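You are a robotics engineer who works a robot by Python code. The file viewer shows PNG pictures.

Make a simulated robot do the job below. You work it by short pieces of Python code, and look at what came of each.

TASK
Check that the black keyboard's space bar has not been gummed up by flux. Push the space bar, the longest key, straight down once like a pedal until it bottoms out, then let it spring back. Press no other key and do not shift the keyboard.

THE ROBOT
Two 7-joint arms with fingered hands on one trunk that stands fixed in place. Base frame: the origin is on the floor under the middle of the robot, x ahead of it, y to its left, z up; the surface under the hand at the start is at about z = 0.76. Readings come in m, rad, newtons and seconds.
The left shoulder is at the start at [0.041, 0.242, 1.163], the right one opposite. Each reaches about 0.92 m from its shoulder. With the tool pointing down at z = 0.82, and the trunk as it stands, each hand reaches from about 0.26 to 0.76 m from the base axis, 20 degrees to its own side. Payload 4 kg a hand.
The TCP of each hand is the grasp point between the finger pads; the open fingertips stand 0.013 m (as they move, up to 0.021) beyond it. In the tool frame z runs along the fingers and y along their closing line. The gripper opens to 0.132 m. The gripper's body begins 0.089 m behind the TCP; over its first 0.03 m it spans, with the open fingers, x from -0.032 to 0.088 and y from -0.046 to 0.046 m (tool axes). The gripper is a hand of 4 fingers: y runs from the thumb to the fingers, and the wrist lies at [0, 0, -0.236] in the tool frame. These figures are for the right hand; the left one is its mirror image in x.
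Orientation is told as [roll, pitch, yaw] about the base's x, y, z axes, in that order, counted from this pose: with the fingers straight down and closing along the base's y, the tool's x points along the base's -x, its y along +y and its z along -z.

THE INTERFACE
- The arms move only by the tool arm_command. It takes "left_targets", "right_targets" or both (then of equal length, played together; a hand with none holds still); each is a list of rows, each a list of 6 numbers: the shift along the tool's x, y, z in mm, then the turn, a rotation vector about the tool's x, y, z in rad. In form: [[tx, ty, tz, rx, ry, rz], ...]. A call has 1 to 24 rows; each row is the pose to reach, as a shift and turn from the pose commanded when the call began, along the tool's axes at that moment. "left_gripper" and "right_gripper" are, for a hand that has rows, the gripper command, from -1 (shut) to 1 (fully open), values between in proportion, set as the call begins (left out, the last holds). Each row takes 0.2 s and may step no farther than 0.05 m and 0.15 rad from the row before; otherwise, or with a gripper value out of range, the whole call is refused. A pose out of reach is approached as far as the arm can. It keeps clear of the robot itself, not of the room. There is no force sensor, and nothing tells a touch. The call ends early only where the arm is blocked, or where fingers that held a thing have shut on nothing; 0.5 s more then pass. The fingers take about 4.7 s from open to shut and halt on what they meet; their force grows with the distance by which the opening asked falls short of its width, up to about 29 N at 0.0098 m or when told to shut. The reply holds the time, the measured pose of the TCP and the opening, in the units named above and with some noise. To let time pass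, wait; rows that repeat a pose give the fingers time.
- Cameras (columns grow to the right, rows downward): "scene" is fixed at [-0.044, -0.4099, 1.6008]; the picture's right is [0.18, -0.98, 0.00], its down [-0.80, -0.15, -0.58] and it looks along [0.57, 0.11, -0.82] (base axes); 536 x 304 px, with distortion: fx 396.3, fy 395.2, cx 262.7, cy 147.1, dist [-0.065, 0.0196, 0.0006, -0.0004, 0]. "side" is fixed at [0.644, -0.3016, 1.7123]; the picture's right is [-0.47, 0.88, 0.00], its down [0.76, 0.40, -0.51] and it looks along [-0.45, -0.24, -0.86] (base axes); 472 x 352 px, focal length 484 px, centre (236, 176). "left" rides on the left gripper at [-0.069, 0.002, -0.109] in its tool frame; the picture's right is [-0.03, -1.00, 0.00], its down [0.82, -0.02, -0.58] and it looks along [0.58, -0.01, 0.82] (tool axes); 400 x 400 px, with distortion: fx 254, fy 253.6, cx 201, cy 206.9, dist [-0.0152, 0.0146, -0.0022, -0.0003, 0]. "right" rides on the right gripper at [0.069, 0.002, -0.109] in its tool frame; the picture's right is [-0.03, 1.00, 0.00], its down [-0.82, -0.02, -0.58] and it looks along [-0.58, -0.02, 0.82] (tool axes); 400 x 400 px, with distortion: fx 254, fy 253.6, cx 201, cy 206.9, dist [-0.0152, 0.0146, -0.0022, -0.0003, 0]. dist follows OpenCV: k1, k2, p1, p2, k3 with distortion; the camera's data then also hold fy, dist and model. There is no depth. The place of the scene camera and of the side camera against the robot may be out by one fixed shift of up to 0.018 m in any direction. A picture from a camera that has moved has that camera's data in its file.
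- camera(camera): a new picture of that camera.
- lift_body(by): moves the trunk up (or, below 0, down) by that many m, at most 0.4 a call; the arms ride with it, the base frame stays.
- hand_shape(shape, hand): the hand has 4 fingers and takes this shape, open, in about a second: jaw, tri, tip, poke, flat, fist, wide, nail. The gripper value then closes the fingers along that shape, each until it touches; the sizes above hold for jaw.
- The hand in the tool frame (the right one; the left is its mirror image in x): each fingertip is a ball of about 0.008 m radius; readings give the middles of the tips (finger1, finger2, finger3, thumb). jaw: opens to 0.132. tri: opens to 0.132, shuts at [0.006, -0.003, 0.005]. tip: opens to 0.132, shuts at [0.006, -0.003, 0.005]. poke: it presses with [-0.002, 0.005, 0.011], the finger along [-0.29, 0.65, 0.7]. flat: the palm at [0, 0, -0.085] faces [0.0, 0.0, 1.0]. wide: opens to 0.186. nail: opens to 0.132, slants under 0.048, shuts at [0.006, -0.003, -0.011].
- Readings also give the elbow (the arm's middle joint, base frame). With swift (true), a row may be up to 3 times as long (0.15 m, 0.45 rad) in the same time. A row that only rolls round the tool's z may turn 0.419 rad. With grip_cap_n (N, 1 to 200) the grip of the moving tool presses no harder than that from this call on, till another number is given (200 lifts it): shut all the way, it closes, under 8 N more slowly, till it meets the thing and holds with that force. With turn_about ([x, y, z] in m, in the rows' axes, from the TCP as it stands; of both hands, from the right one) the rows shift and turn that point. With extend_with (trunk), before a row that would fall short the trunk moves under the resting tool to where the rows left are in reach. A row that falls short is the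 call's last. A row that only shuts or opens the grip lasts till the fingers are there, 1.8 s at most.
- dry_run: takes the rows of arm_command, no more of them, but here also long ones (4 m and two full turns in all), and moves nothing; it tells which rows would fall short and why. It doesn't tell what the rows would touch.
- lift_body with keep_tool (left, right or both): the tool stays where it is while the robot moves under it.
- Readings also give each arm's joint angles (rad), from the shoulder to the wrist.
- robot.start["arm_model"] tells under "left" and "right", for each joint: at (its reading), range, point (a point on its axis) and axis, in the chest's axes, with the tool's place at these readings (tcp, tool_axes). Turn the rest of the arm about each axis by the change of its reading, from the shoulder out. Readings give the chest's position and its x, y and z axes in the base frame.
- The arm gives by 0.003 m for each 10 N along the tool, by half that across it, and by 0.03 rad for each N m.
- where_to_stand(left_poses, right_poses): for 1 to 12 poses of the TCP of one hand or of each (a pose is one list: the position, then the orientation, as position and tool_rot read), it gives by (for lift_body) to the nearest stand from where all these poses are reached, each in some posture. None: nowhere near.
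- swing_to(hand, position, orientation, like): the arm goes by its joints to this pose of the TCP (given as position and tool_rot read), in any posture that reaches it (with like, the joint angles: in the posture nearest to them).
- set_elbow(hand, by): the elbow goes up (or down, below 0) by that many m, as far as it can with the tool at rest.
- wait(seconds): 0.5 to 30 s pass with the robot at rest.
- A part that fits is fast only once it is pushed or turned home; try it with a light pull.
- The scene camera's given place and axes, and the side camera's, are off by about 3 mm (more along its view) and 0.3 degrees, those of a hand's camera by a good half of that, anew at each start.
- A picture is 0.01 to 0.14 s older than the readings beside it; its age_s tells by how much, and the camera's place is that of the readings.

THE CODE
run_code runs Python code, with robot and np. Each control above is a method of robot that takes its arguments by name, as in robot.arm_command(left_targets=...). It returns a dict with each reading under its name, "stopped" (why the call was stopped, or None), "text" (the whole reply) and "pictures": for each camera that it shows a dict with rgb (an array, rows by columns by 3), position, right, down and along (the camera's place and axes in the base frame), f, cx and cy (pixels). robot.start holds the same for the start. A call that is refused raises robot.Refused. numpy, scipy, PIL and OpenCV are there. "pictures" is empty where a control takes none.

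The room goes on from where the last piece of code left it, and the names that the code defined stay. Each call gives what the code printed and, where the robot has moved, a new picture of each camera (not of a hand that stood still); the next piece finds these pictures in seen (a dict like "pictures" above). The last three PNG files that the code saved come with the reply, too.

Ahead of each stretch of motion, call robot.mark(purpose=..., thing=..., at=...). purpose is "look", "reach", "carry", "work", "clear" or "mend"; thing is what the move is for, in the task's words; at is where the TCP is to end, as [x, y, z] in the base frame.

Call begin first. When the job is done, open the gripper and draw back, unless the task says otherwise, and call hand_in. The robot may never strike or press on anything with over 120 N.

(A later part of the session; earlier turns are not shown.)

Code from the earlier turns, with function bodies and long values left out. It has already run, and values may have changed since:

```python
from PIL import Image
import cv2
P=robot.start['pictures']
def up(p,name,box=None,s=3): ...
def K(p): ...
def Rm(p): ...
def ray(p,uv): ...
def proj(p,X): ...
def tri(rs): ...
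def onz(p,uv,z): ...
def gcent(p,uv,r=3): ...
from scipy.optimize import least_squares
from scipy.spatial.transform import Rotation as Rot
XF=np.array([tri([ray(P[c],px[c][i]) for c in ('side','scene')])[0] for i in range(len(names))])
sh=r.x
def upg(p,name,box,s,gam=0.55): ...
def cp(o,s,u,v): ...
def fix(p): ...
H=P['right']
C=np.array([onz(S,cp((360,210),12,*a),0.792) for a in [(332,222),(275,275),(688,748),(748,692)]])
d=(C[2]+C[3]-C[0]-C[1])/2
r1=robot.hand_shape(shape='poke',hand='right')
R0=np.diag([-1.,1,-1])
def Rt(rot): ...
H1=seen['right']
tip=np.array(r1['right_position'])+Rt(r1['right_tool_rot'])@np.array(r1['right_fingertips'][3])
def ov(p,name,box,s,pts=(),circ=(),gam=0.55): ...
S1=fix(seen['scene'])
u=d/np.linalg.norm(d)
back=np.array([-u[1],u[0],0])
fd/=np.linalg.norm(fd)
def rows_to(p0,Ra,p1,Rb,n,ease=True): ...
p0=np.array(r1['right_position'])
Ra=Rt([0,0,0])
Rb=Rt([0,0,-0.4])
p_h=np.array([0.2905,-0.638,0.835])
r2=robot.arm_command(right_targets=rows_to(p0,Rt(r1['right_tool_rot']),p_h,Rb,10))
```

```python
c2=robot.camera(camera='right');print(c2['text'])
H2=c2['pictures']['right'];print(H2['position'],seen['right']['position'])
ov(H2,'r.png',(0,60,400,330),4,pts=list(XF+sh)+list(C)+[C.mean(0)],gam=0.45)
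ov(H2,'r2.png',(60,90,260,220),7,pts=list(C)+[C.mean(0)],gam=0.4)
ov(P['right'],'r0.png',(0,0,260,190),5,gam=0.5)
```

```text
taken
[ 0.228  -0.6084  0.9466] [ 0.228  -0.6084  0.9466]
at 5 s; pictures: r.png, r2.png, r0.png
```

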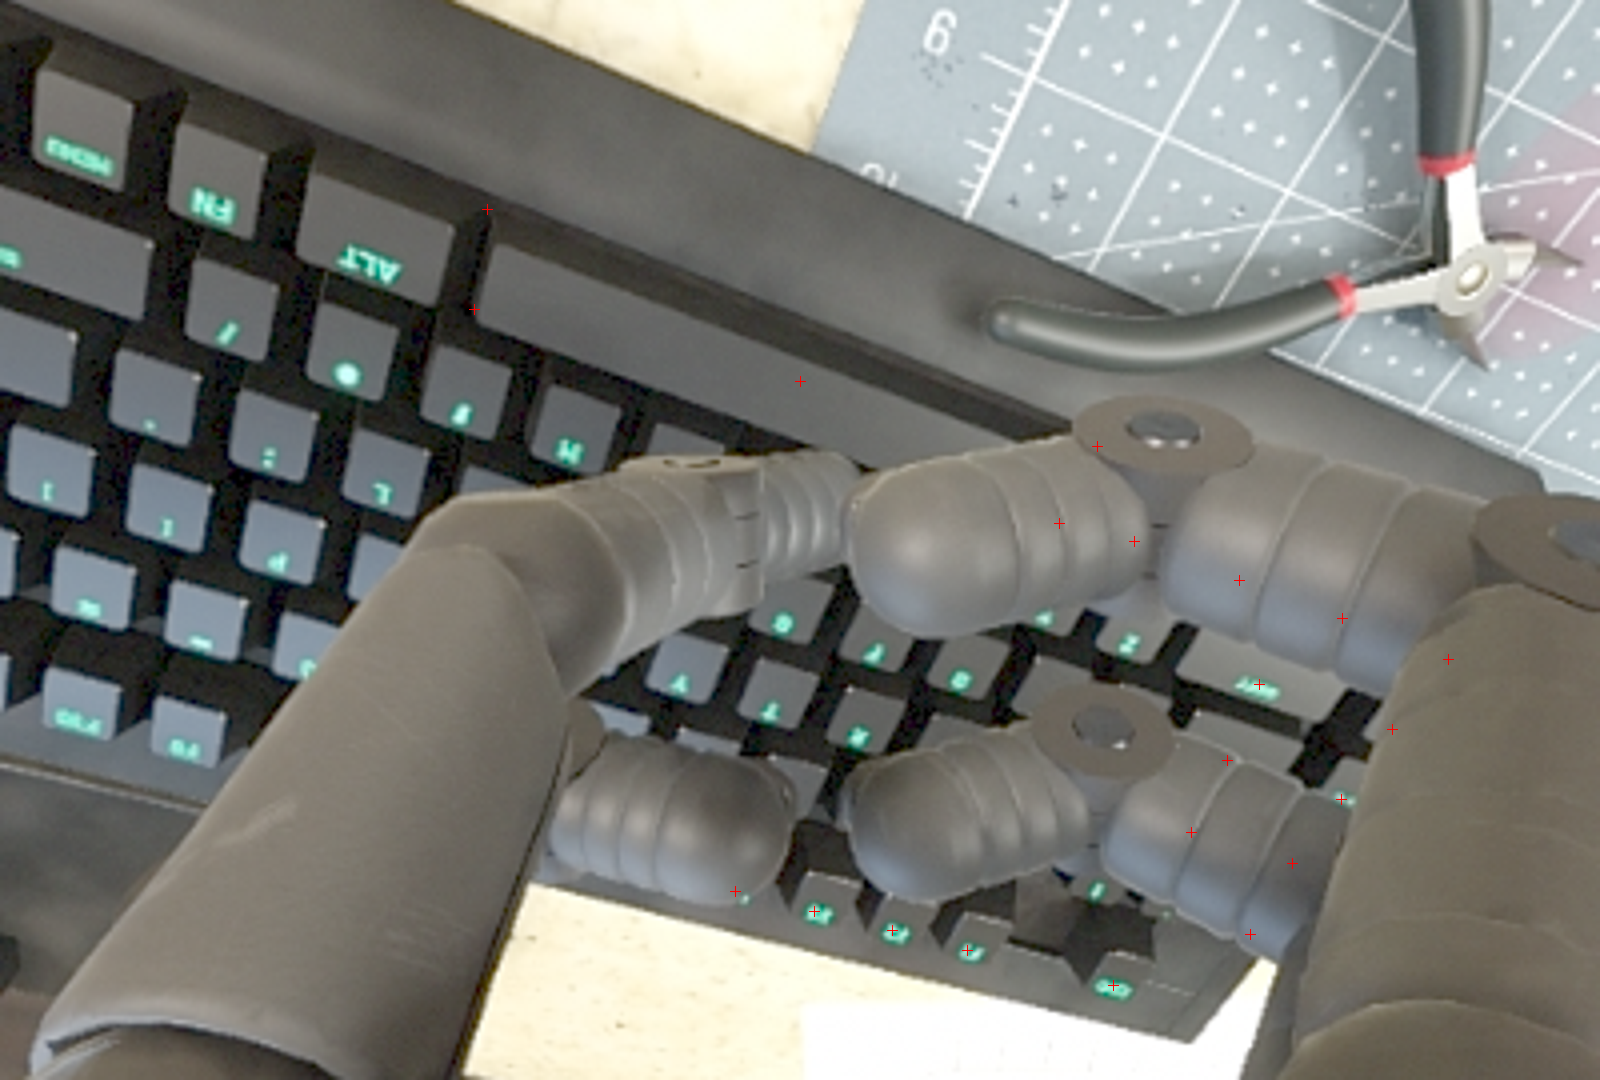

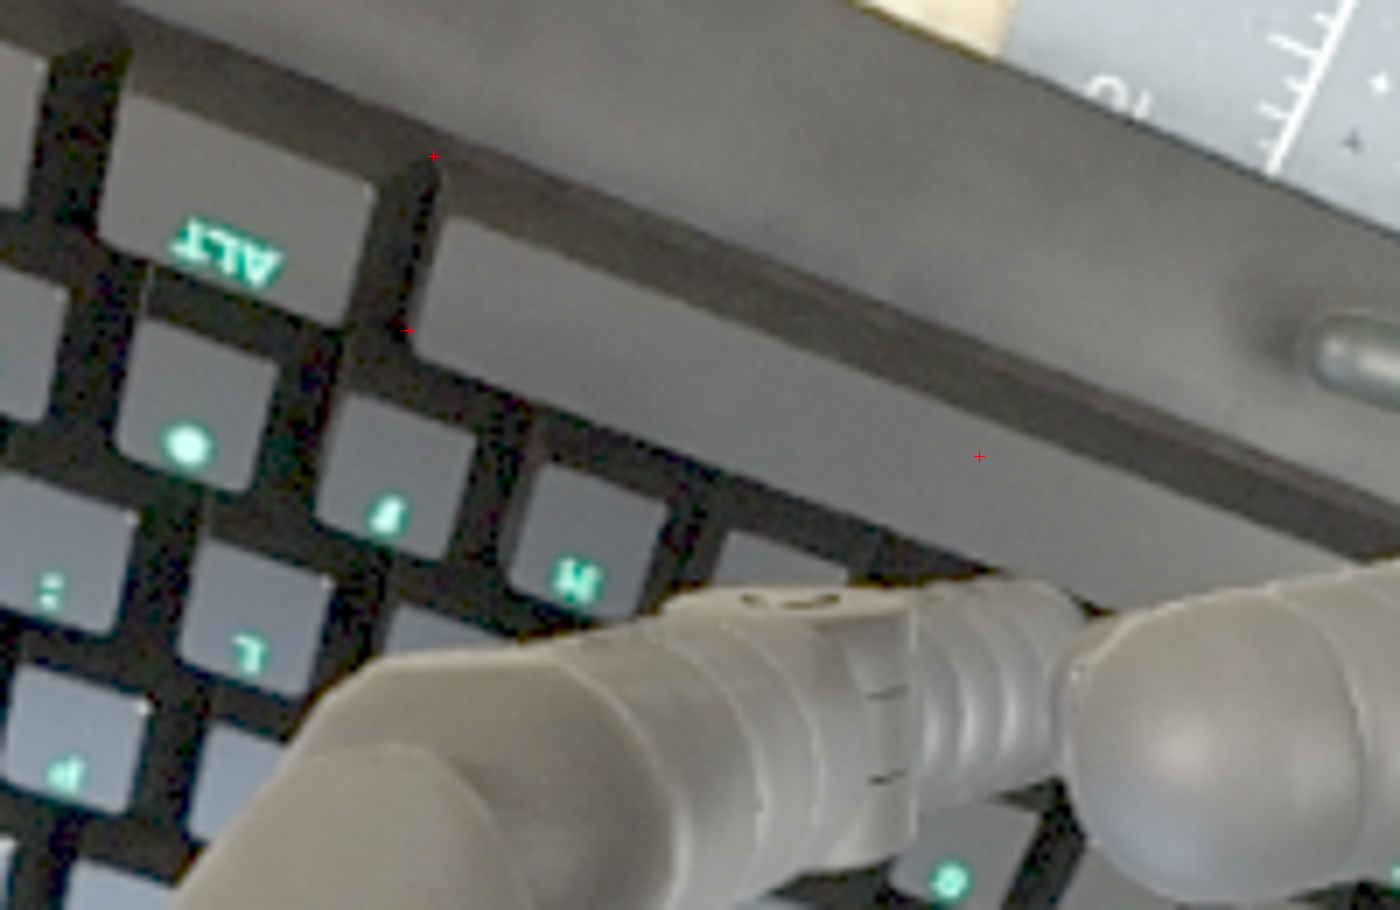

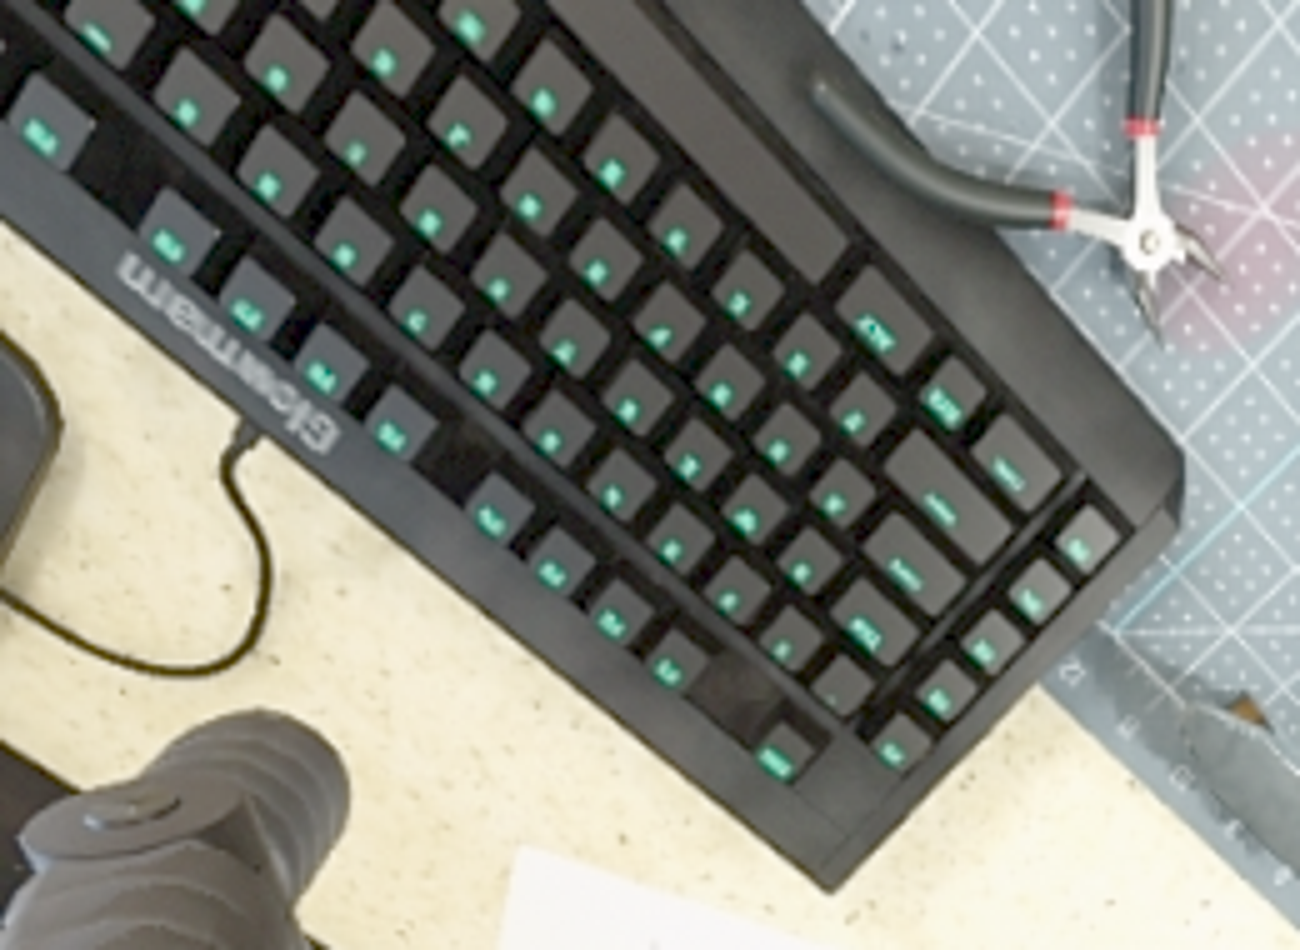

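```python
m={'M':((468,25),(568,452)),'G':((596,269),(783,622)),'F':((659,334),(874,653)),'D':((721,393),(960,680)),'Z':((852,420),(1130,643)),'Y':((498,287),(680,683)),'T':((564,350),(770,710)),'R':((628,408),(858,737)),'shift':((940,508),(1258,688)),'F3':((552,573),(820,912)),'F1':((667,672),(971,952)),'esc':((775,760),(1114,988))}
for n,(a,b) in m.items():
    X,e=tri([ray(H,gcent(H,cp((0,0),5,*a),4.5)),ray(H2,gcent(H2,cp((0,60),4,*b),7))]);print(n,X,round(e[0]*2000,1))
def plane(p,a,b):
    o,v=ray(p,a);_,w=ray(p,b);n=np.cross(v,w);return o,n/np.linalg.norm(n)
def hit(r,pl): o,v=r;q,n=pl;return o+v*((q-o)@n)/(v@n)
plb=plane(H,cp((100,0),9,85,0),cp((100,0),9,568,512));plf=plane(H,cp((100,0),9,238,0),cp((100,0),9,628,437))
E={}
for n,pl,pts in (('back',plb,[(415,357),(990,570)]),('front',plf,[(452,214),(1345,560)])):
    E[n]=[hit(ray(H2,cp((60,90),7,*q)),pl) for q in pts]
    for X in E[n]: print(n,X,'u',X@u,'b',X@back)
for q in [(568,512),(628,437)]:
    X=onz(H,cp((100,0),9,*q),0.7915);print(X,X@u,X@back)
print(r2['right_position']@u,r2['right_position']@back)
D2=fix(seen['side']);tip=np.array(r2['right_position'])+Rt(r2['right_tool_rot'])@np.array([0,0,.005])
ov(D2,'s.png',(120,150,220,250),9,pts=E['back']+E['front'],circ=[(tip,.008)])
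ov(fix(seen['scene']),'c.png',(350,190,450,290),9,pts=E['back']+E['front'],circ=[(tip,.008)])
ov(H2,'r.png',(150,140,260,230),9,circ=[(tip,.008)])
```

```text
M [ 0.2829 -0.6759  0.798 ] 0.9
G [ 0.3277 -0.658   0.8003] 0.4
F [ 0.3411 -0.6456  0.8005] 0.3
D [ 0.3541 -0.6331  0.7999] 0.1
Z [ 0.3614 -0.6017  0.7969] 0.2
Y [ 0.3304 -0.6804  0.8036] 0.7
T [ 0.3436 -0.6681  0.8036] 0.5
R [ 0.3566 -0.6554  0.8035] 0.4
shift [ 0.3829 -0.5811  0.7967] 0.6
F3 [ 0.3927 -0.6799  0.8122] 0.5
F1 [ 0.4188 -0.655   0.8122] 0.3
esc [ 0.445  -0.6298  0.8121] 0.1
back [ 0.2593 -0.678   0.7951] u 0.2811346552585872 b 0.6692701991630151
back [ 0.2982 -0.64    0.7972] u 0.22670063757453937 b 0.6686865449775944
front [ 0.2503 -0.6683  0.7943] u 0.28088404634438335 b 0.655999912496975
front [ 0.3131 -0.6094  0.7933] u 0.1948126863179834 b 0.6568509475745417
[ 0.332  -0.6085  0.7915] 0.1805075668870167 0.6692910497733784
[ 0.3237 -0.5997  0.7915] 0.1804037778293706 0.6571736010100215
0.2314077874559304 0.6615618307495914
at 5 s; pictures: s.png, c.png, r.png
```

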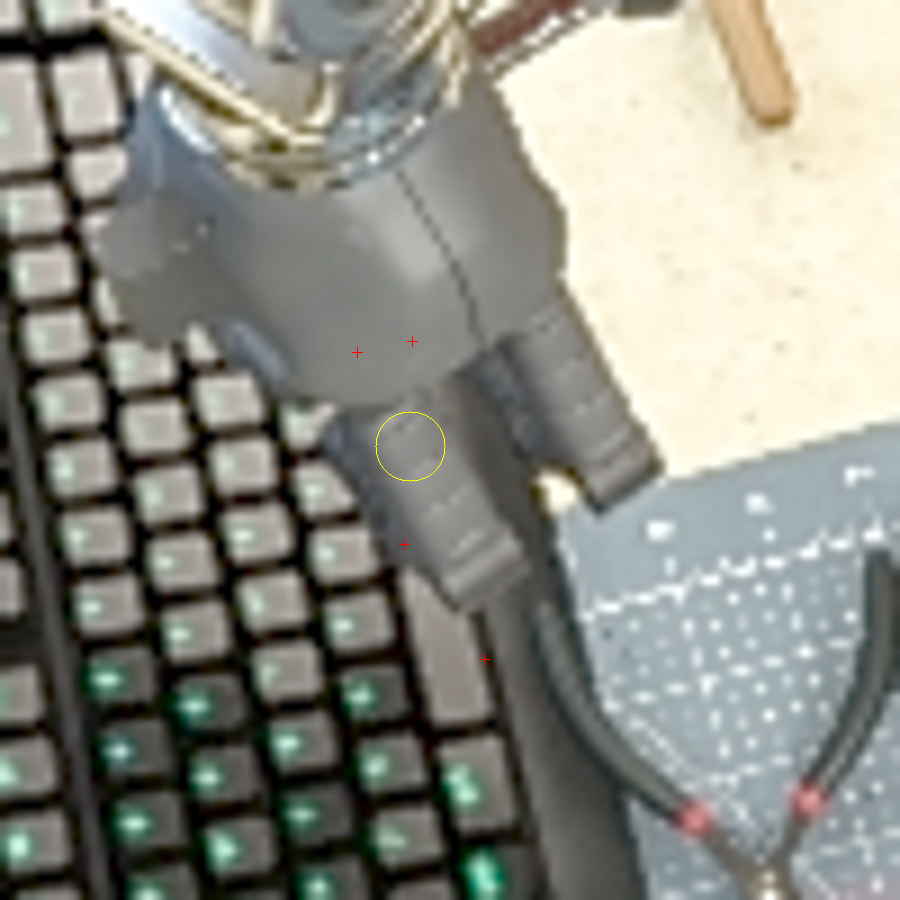

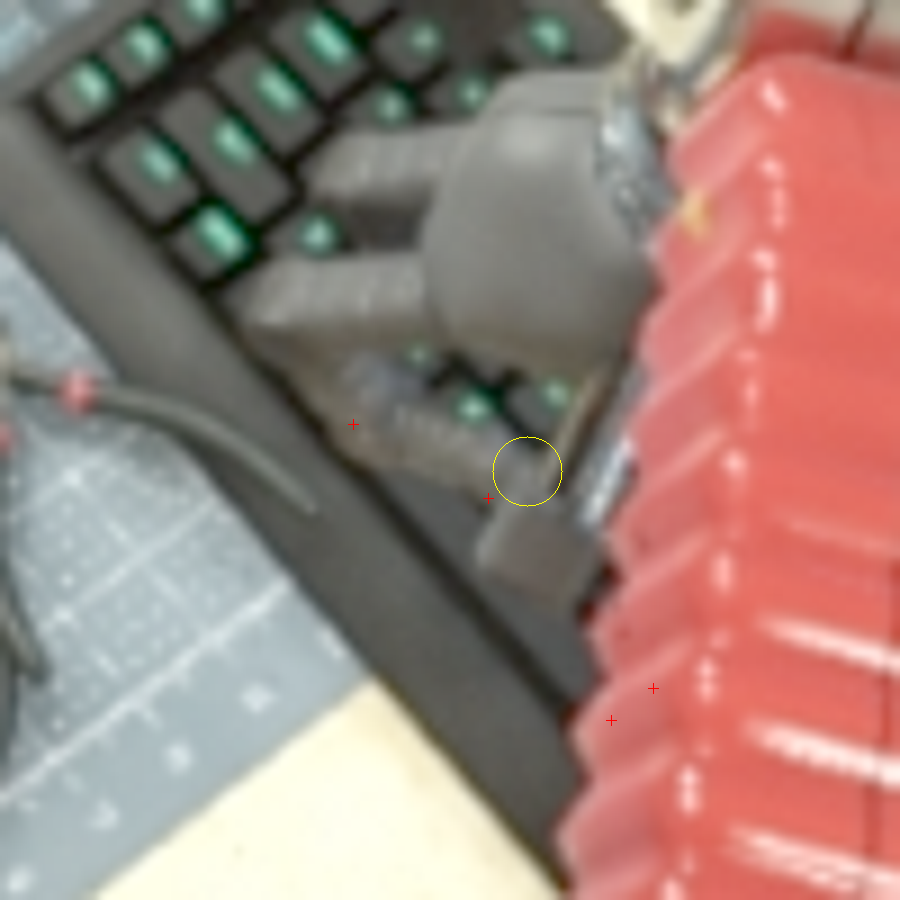

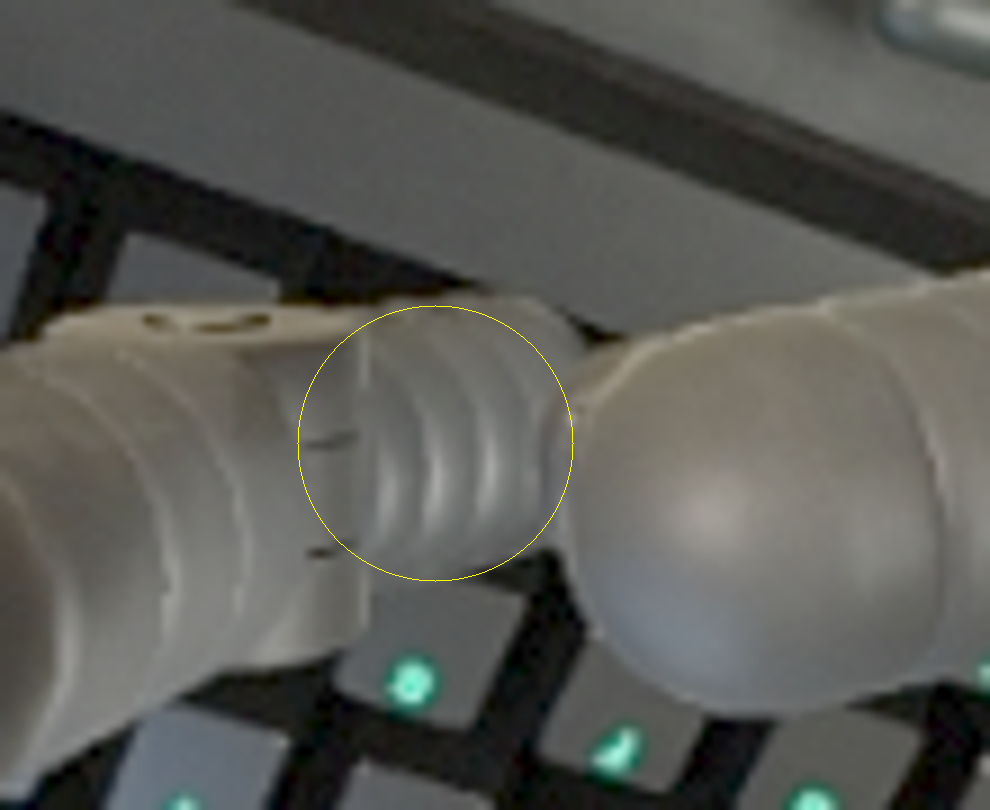

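```python
tgt=u*0.2307+back*0.6612;tgt[2]=0.814
p2=np.array(r2['right_position']);p2[2]=0.838
robot.mark(purpose="reach",thing="space bar of the black keyboard",at=tgt.tolist())
r3=robot.arm_command(right_targets=rows_to(p2,Rb,tgt,Rb,4))
def rep(r):
    p=np.array(r['right_position']);t=p+Rt(r['right_tool_rot'])@np.array(r['right_fingertips'][3])
    print(r['t'],r['stopped'],p,r['right_tool_rot'],r['right_fingertips'][3],'tip',t,'u',round(t@u,4),'b',round(t@back,4))
rep(r3)
H3=robot.camera(camera='right')['pictures']['right'];print(H3['position'])
ov(H3,'r.png',(60,90,300,260),6,pts=E['back']+E['front'],gam=0.42)
```

```text
5.7 None [ 0.2905 -0.6393  0.8131] [0.002, 0.003, -0.395] [-0.0009, -0.0002, 0.0053] tip [ 0.2912 -0.6398  0.8078] u 0.2316 b 0.6637
[ 0.2284 -0.6099  0.9223]
at 6 s; pictures: scene, right, side, r.png
```

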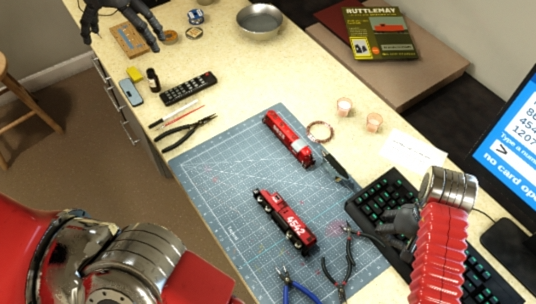

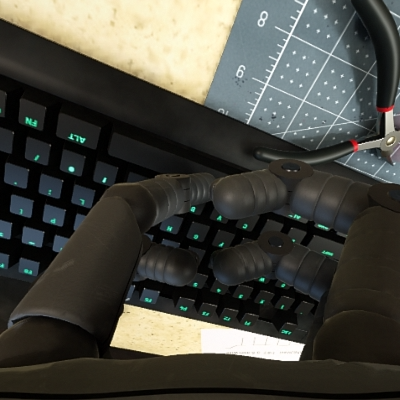

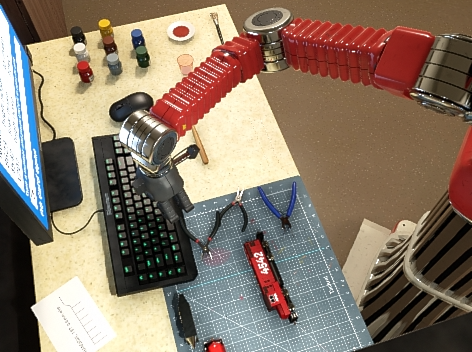

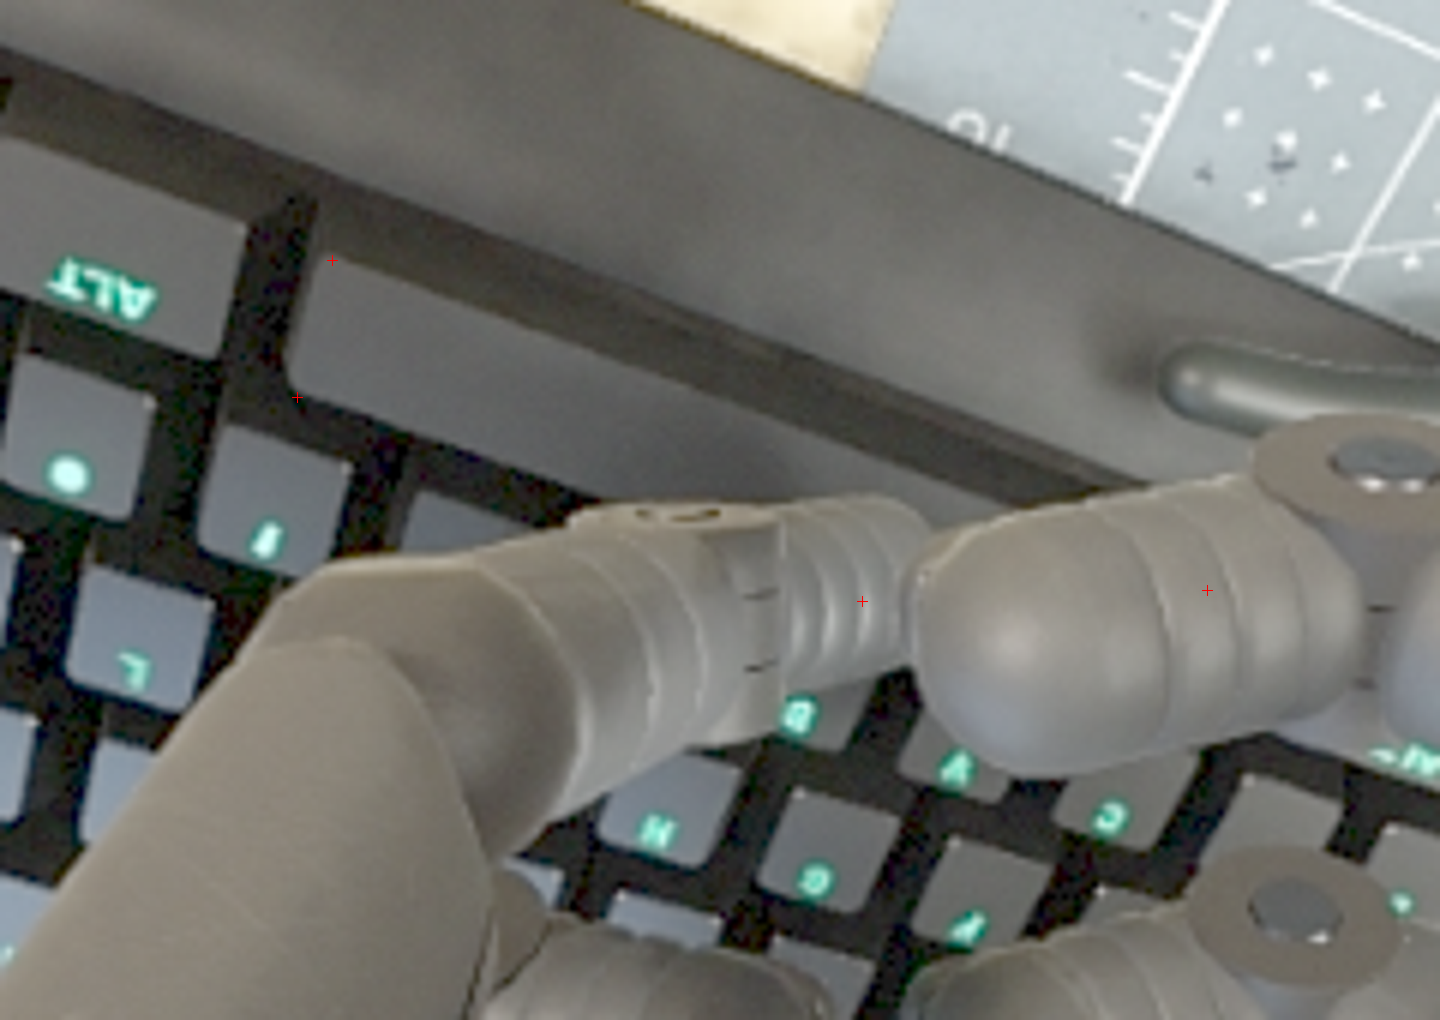

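```python
def row(v): return [float(x) for x in Rb.T@np.array(v)]+[0,0,0]
robot.mark(purpose="work",thing="space bar of the black keyboard",at=[0.2895,-0.638,0.801])
lat=-1.5*back
r4=robot.arm_command(right_targets=[row(lat+[0,0,-z]) for z in (2.5,5,7.5,10,12)])
rep(r4)
H4=robot.camera(camera='right')['pictures']['right'];print(H4['position'])
ov(H4,'r.png',(60,90,300,260),6,pts=E['back']+E['front']+[X-[0,0,.004] for X in E['back']+E['front']],gam=0.42)
```

```text
7.2 None [ 0.2914 -0.635   0.8013] [0.002, 0.001, -0.395] [-0.0009, -0.0002, 0.0053] tip [ 0.2922 -0.6355  0.796 ] u 0.228 b 0.6613
[ 0.2285 -0.6078  0.9112]
at 7 s; pictures: scene, right, side, r.png
```

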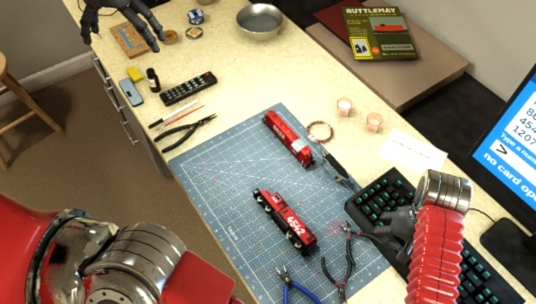

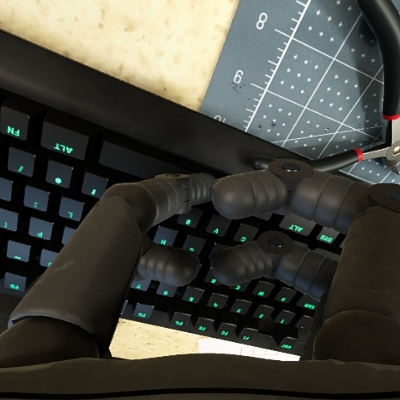

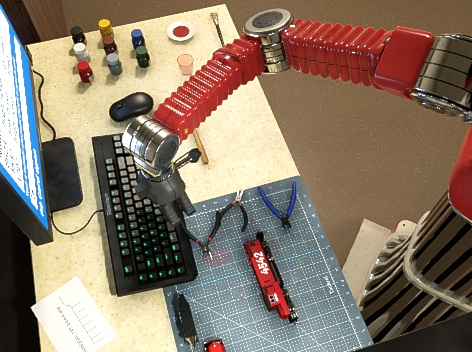

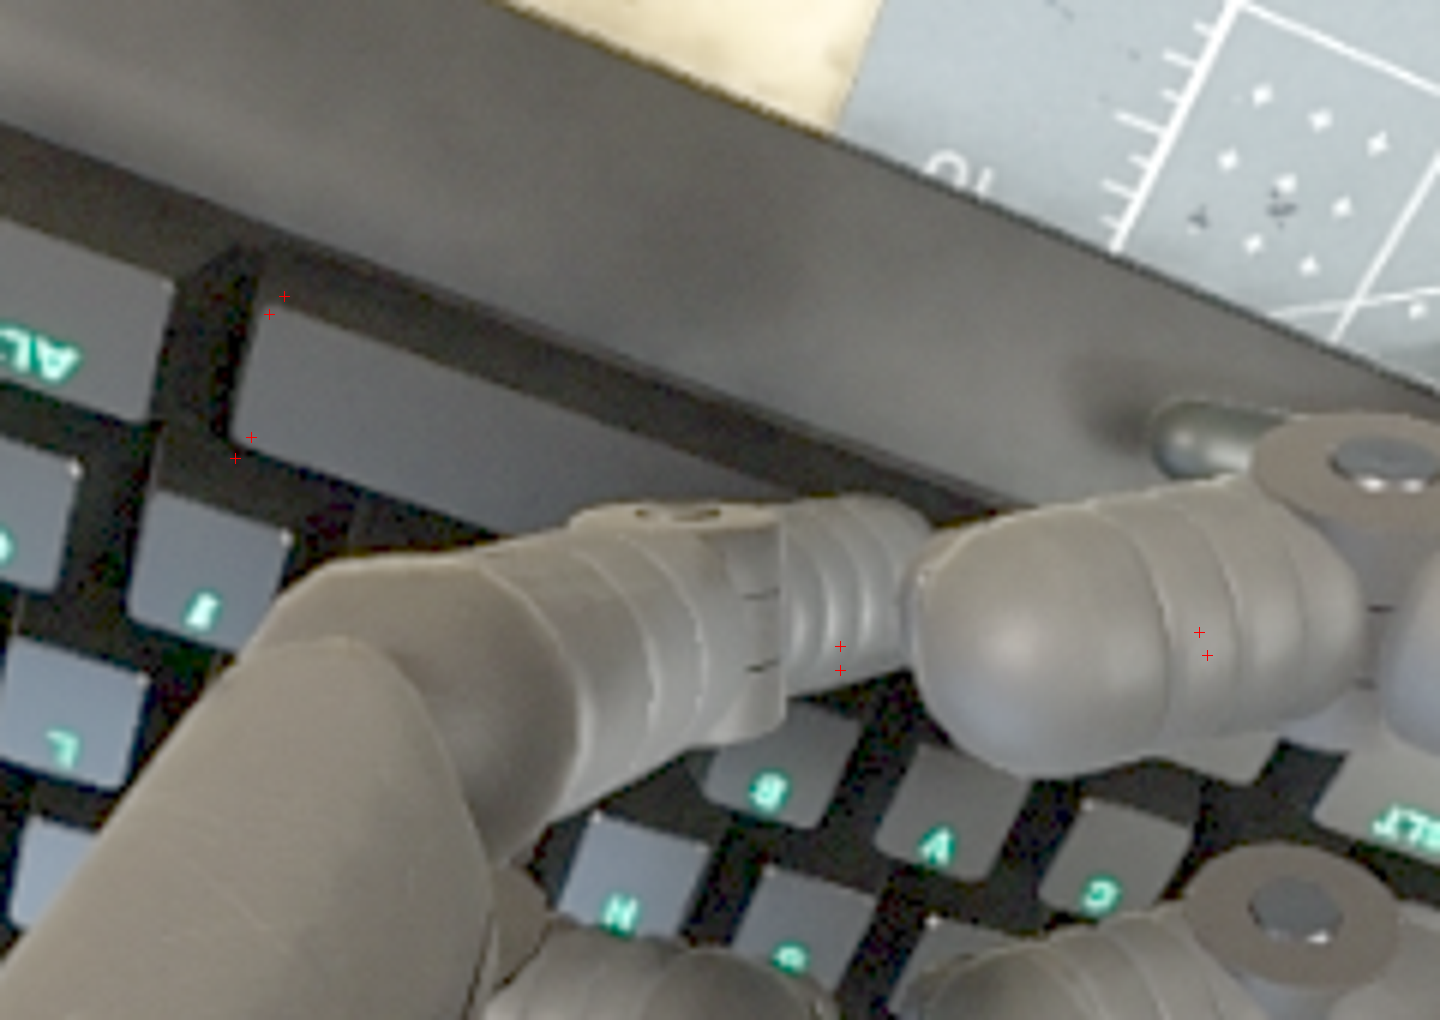

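```python
from scipy.ndimage import map_coordinates,gaussian_filter
def avgpic(n=4):
    ps=[robot.camera(camera='right')['pictures']['right'] for _ in range(n)]
    q=dict(ps[-1]);q['rgb']=np.mean([p['rgb'] for p in ps],0);return q
def edge(p,a,b,w=2.5,sign=1):
    g=gaussian_filter((p['rgb'].astype(float).mean(2)),0.6)
    a=np.array(a);b=np.array(b);t=(b-a)/np.linalg.norm(b-a);n=np.array([-t[1],t[0]])
    out=[];ss=np.arange(-w,w,.05)
    for L in np.arange(0,np.linalg.norm(b-a),3):
        pr=np.mean([map_coordinates(g,(a+t*(L+k)+ss[:,None]*n)[:,::-1].T,order=3) for k in (-1.5,-.5,.5,1.5)],0)
        out.append(a+t*L+n*ss[np.argmax(sign*np.gradient(pr))])
    return np.array(out)
def depth(p,alt,sp):
    pl=(back*0.6564,back)
    A=np.array([hit(ray(p,q),pl) for q in edge(p,*[cp((60,90),6,*q) for q in alt])])
    B=np.array([hit(ray(p,q),pl) for q in edge(p,*[cp((60,90),6,*q) for q in sp])])
    print('alt z',np.median(A[:,2]).round(4),A[:,2].std().round(4),'space z',np.median(B[:,2]).round(4),B[:,2].std().round(4),'diff mm',(1000*(np.median(A[:,2])-np.median(B[:,2]))).round(2))
depth(H3,[(30,144),(225,218)],[(360,268),(760,412)])
depth(H4,[(-50,201),(155,279)],[(300,315),(700,460)])
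H4b=avgpic(2);print(H4b['position'])
depth(H4b,[(-50,201),(155,279)],[(300,315),(700,460)])
```

```text
alt z 0.7928 0.0 space z 0.7924 0.0001 diff mm 0.38
alt z 0.7937 0.0 space z 0.7915 0.0001 diff mm 2.18
[ 0.2285 -0.6078  0.9112]
alt z 0.7937 0.0 space z 0.7915 0.0001 diff mm 2.18
at 7 s; pictures: none, as the robot has not moved
```

```python
def rect(p,u0=0.32,u1=0.22,z0=0.815,z1=0.775,s=12000):
    uu=np.linspace(u0,u1,int(abs(u1-u0)*s));zz=np.linspace(z0,z1,int(abs(z1-z0)*s))
    U,Z=np.meshgrid(uu,zz);X=U[...,None]*u+back*0.6564+Z[...,None]*np.array([0,0,1.])
    q=proj(p,X.reshape(-1,3)).reshape(*U.shape,2).astype(np.float32)
    a=(255*np.clip(p['rgb']/110.,0,1)**0.6).astype(np.uint8)
    im=cv2.remap(a,q[...,0],q[...,1],cv2.INTER_CUBIC)
    for z in np.arange(0.78,0.81,0.002):
        y=int((z0-z)*s)
        for x in range(0,im.shape[1],100): cv2.line(im,(x,y),(x+6,y),(255,0,0),1)
        cv2.putText(im,f'{z:.3f}',(10,y+4),0,0.35,(255,255,0))
    return im
Image.fromarray(np.vstack([rect(H3),rect(H4b)])).save('r.png')
```

```text
at 7 s; pictures: r.png
```

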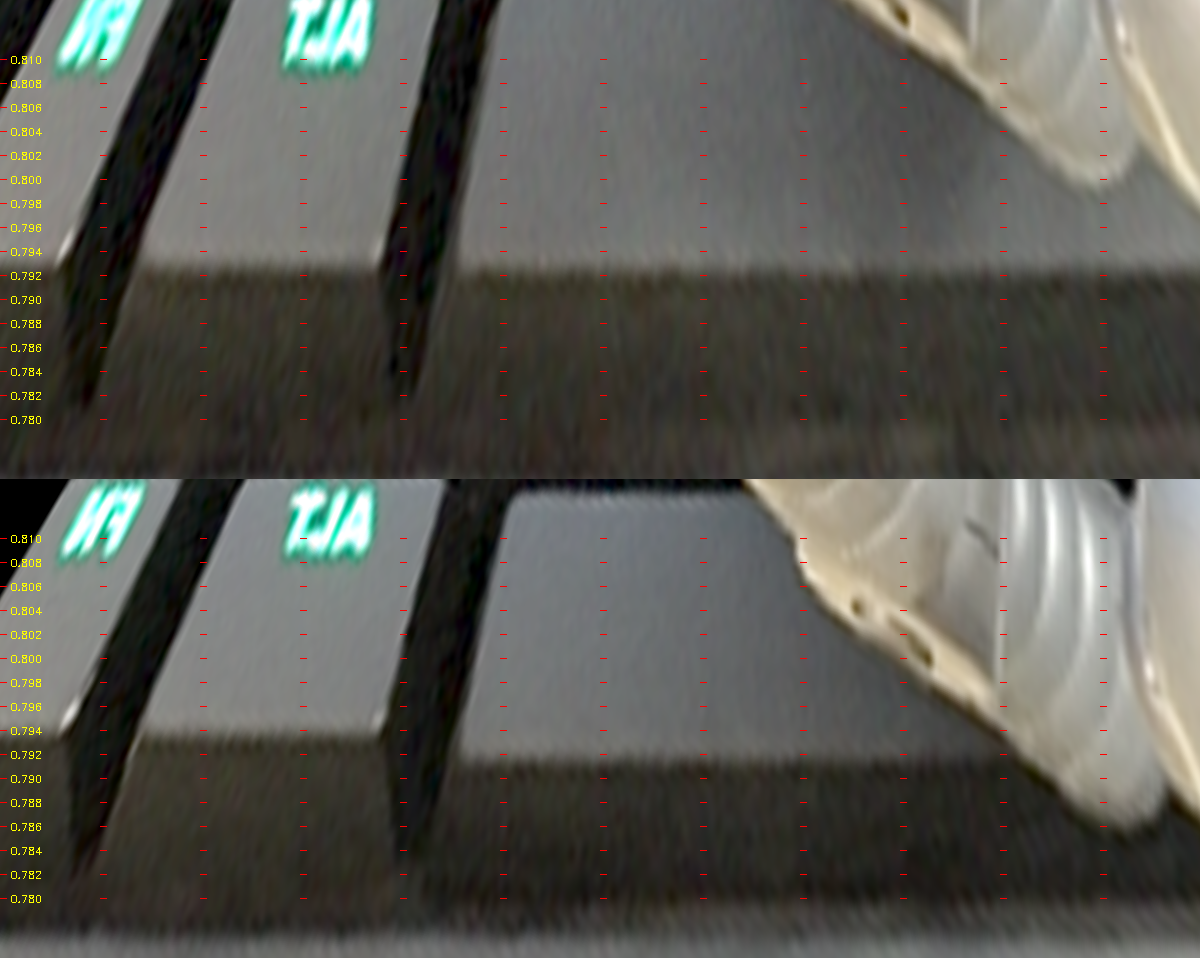

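```python
robot.mark(purpose="work",thing="space bar of the black keyboard",at=[0.2905,-0.637,0.799])
r5=robot.arm_command(right_targets=[row([0,0,-z]) for z in (1.7,3.2)])
rep(r5)
H5=avgpic(2);print(H5['position'])
H5['rgb']=H5['rgb'].astype(np.uint8)
ov(H5,'r2.png',(60,90,300,260),6,gam=0.42)
Image.fromarray(np.vstack([rect(H4b),rect(H5)])).save('r.png')
```

```text
7.9 None [ 0.2904 -0.6348  0.7987] [0.002, 0.001, -0.395] [0.0005, 0.0012, 0.0059] tip [ 0.2904 -0.6335  0.7928] u 0.2279 b 0.6586
[ 0.2279 -0.6084  0.9079]
at 8 s; pictures: scene, side, r2.png, r.png
```

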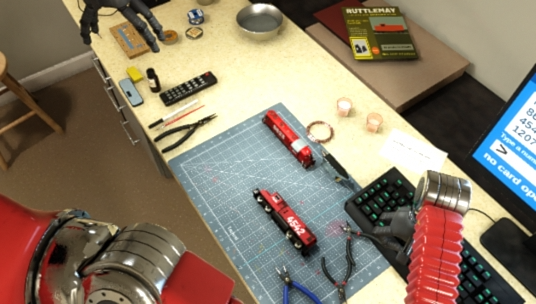

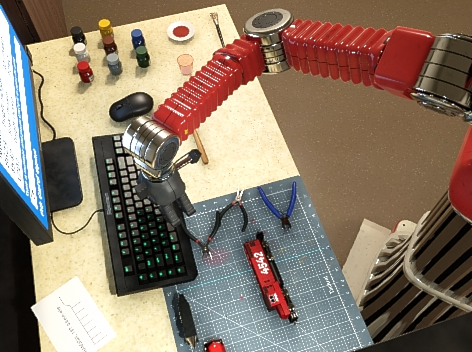

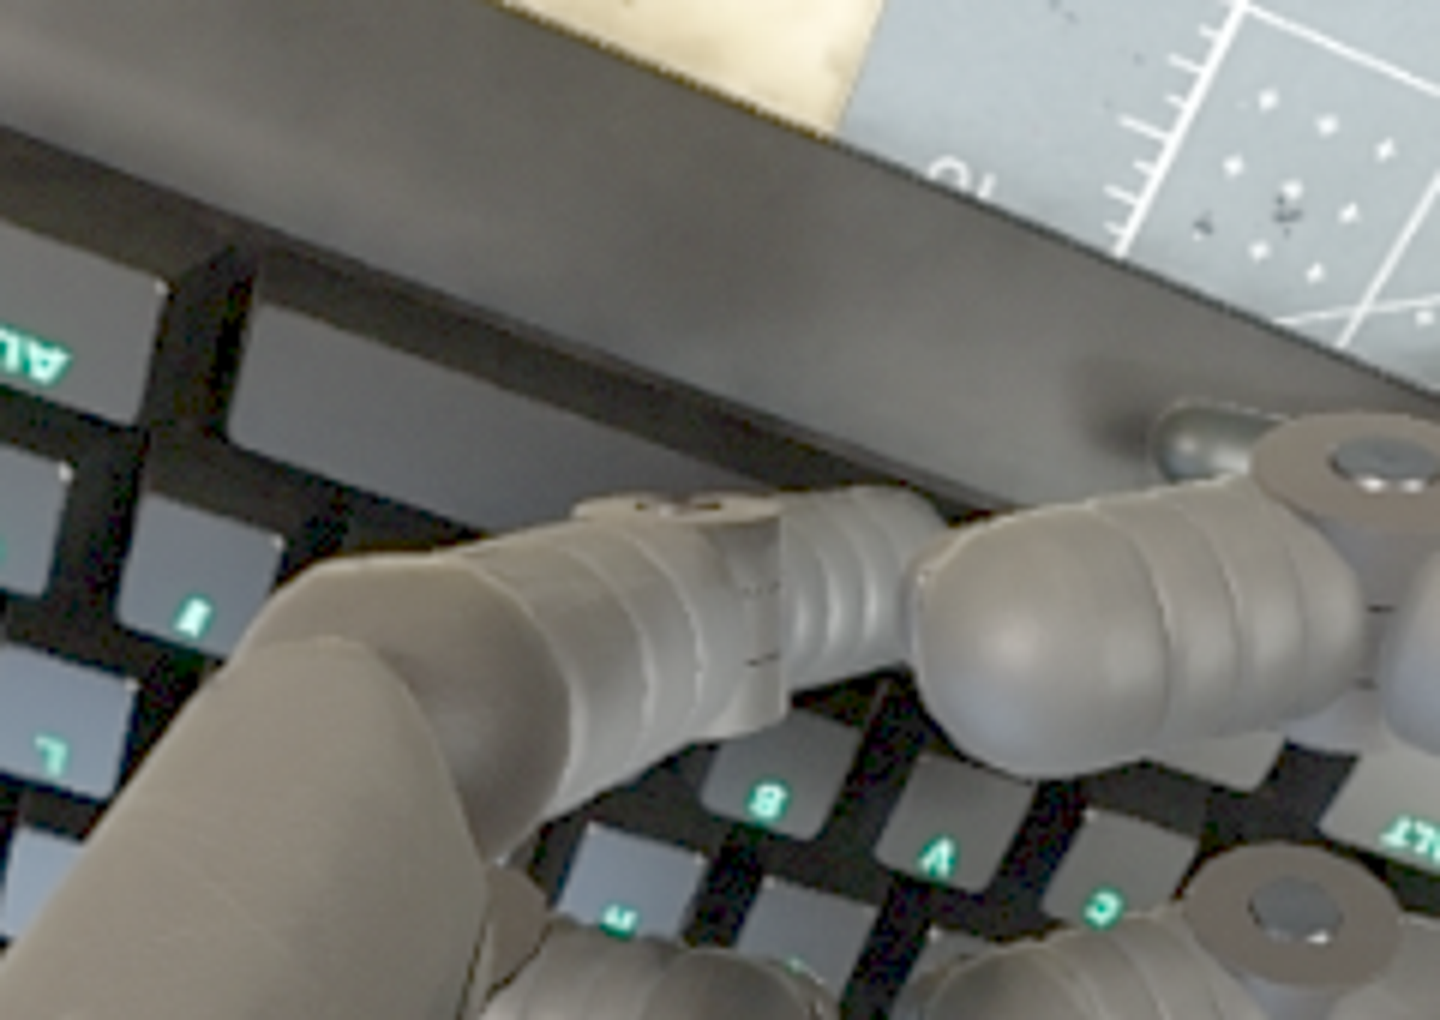

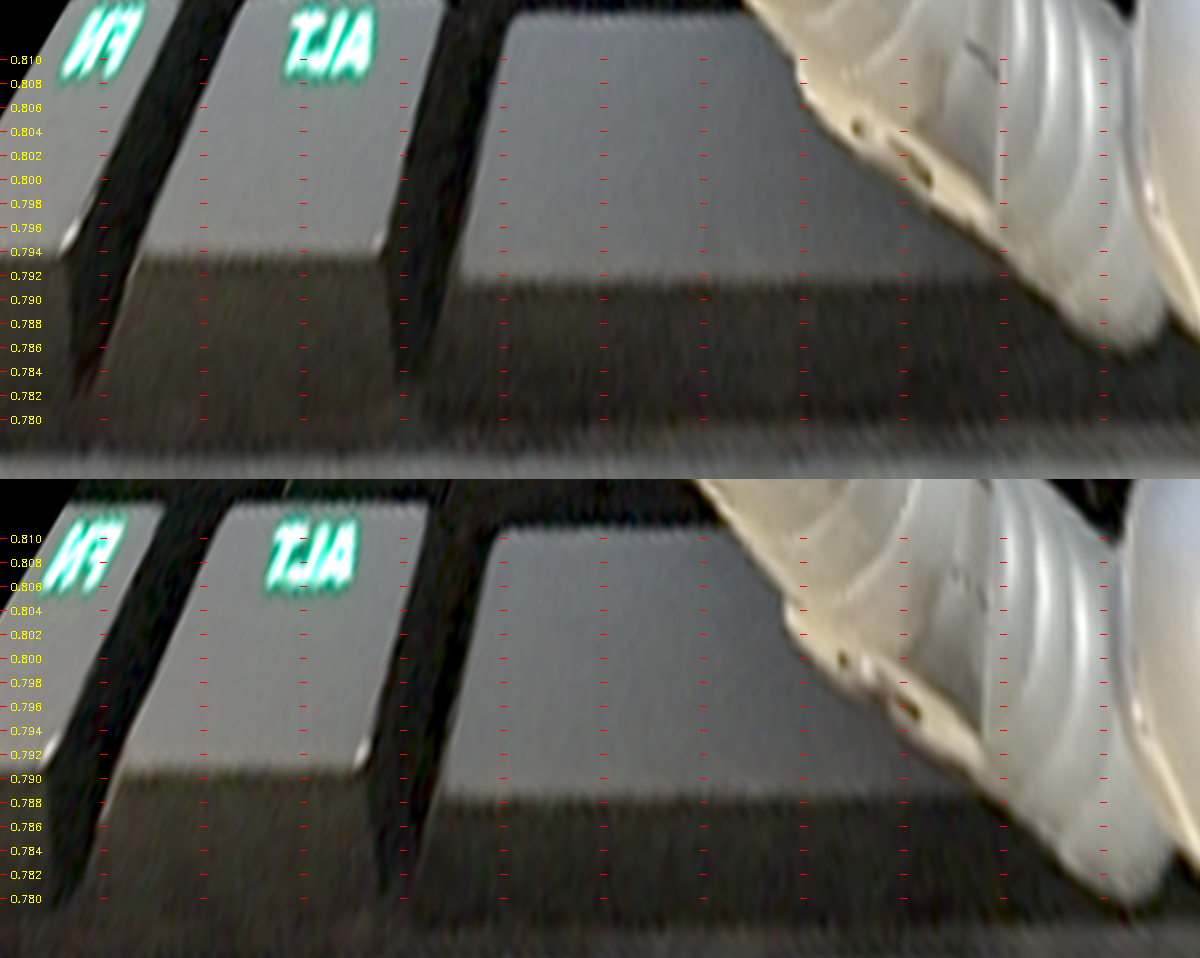

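```python
depth(H5,[(-55,205),(150,283)],[(300,315),(700,460)])
def gray(p,s=3):
    a=(255*(np.asarray(p['rgb'],float).mean(2)/255.)**0.5).astype(np.uint8);return cv2.resize(a,None,fx=s,fy=s,interpolation=cv2.INTER_CUBIC)
g4,g5,g3,g2=gray(H4b),gray(H5),gray(H3),gray(H2)
mask=np.full(g4.shape,255,np.uint8)
for poly in ([(0,400),(0,320),(105,178),(160,168),(215,168),(265,160),(290,152),(400,175),(400,400)],):
    pass
for poly in ([(0,400),(0,320),(105,178),(160,168),(215,168),(265,160),(290,152),(400,175),(400,240),(345,238),(290,212),(230,226),(205,210),(160,228),(148,240),(200,252),(200,285),(135,290),(112,355)],[(208,250),(260,228),(300,232),(345,255),(345,230),(400,230),(400,400),(0,400),(0,355),(300,355),(318,300),(270,282),(212,288)]):
    cv2.fillPoly(mask,[np.array(poly)*3],0)
mask=cv2.erode(mask,np.ones((15,15),np.uint8))
f4=cv2.goodFeaturesToTrack(g4,400,0.03,18,mask=mask,blockSize=9)
def trk(ga,gb,f,init=None):
    q,st,e=cv2.calcOpticalFlowPyrLK(ga,gb,f,init,winSize=(27,27),maxLevel=1,flags=cv2.OPTFLOW_USE_INITIAL_FLOW if init is not None else 0);return q,st[:,0]>0,e[:,0]
to=lambda f:(f[:,0]+.5)/3-.5
fr=lambda q:((np.array(q)+.5)*3-.5).astype(np.float32)[:,None]
f5,ok,e5=trk(g4,g5,f4)
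q4,q5=to(f4),to(f5)
# approximate 3D: key plane or mat
n=np.array([0,0,1.])-0.175*back;n/=np.linalg.norm(n);kp=(back*0.666+np.array([0,0,0.7945]),n)
X=[];iskb=[]
for q in q4:
    x=hit(ray(H4b,q),kp);k=0.648<x@back<0.78
    X.append(x if k else onz(H4b,q,0.763));iskb.append(k)
X=np.array(X);iskb=np.array(iskb)
def moved(p,x):
    R=Rot.from_rotvec(x[3:]).as_matrix();q=dict(p);q['position']=p['position']+x[:3]
    for k in('right','down','along'):q[k]=R@p[k]
    return q
for nm,sel in(('all',ok),('kb',ok&iskb)):
    rr=least_squares(lambda x:(proj(moved(H4b,x),X[sel])-q5[sel]).ravel(),np.zeros(6),loss='soft_l1',f_scale=0.1,x_scale=[1e-3]*3+[1e-2]*3)
    x=rr.x;tipw=np.array([0.2915,-0.636,0.797]);dt=x[:3]+np.cross(x[3:],tipw-H4b['position'])
    print(nm,sel.sum(),x*1000,np.median(abs(rr.fun)),'rigid tip move u,b,z',dt@u*1000,dt@back*1000,dt[2]*1000)
res=q5-proj(moved(H4b,x),X)
im=cv2.cvtColor(g4,cv2.COLOR_GRAY2RGB)
for f,r_ in zip(f4[:,0],res):
    cv2.circle(im,tuple(int(v) for v in f),2,(0,255,0),-1);cv2.line(im,tuple(int(v) for v in f),tuple(int(v) for v in f+r_*60),(255,0,0),2)
Image.fromarray(im).save('r.png')
ims=[]
for p in (H3,H4b,H5):
    a=(255*np.clip(np.asarray(p['rgb'],float)/120,0,1)**0.5).astype(np.uint8)[155:255,135:255]
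    ims.append(cv2.resize(a,None,fx=5,fy=5,interpolation=cv2.INTER_CUBIC))
Image.fromarray(np.hstack(ims)).save('r2.png')
for r_ in (r3,r4,r5): print(r_['right_joint angles'],r_['right_fingertips'])
```

```text
alt z 0.7908 0.0 space z 0.7884 0.0001 diff mm 2.36
all 319 [ 1.6038 -0.7428 -1.3992  2.9694 10.5577  1.3001] 0.12657185377571523 rigid tip move u,b,z -0.09190867206296992 0.5330215379418987 -2.1480264488753993
kb 166 [ 1.9985 -0.9464 -0.8071  6.1702 13.545   0.3712] 0.07093275662163023 rigid tip move u,b,z -0.18311253706609792 0.4772017084254294 -1.8344139305599563
[-0.559, 1.084, 0.731, 1.761, -1.944, 1.67, 1.827] [[0.0178, 0.0112, -0.0338], [-0.0178, 0.0109, -0.0337], [-0.0186, -0.0115, -0.0328], [-0.0009, -0.0002, 0.0053]]
[-0.557, 1.077, 0.702, 1.759, -1.957, 1.644, 1.831] [[0.0178, 0.0112, -0.0338], [-0.0178, 0.0109, -0.0337], [-0.0186, -0.0115, -0.0328], [-0.0009, -0.0002, 0.0053]]
[-0.553, 1.077, 0.693, 1.756, -1.958, 1.637, 1.829] [[0.0178, 0.0112, -0.0338], [-0.0178, 0.0109, -0.0337], [-0.0186, -0.0115, -0.0328], [0.0005, 0.0012, 0.0059]]
at 8 s; pictures: r.png, r2.png
```

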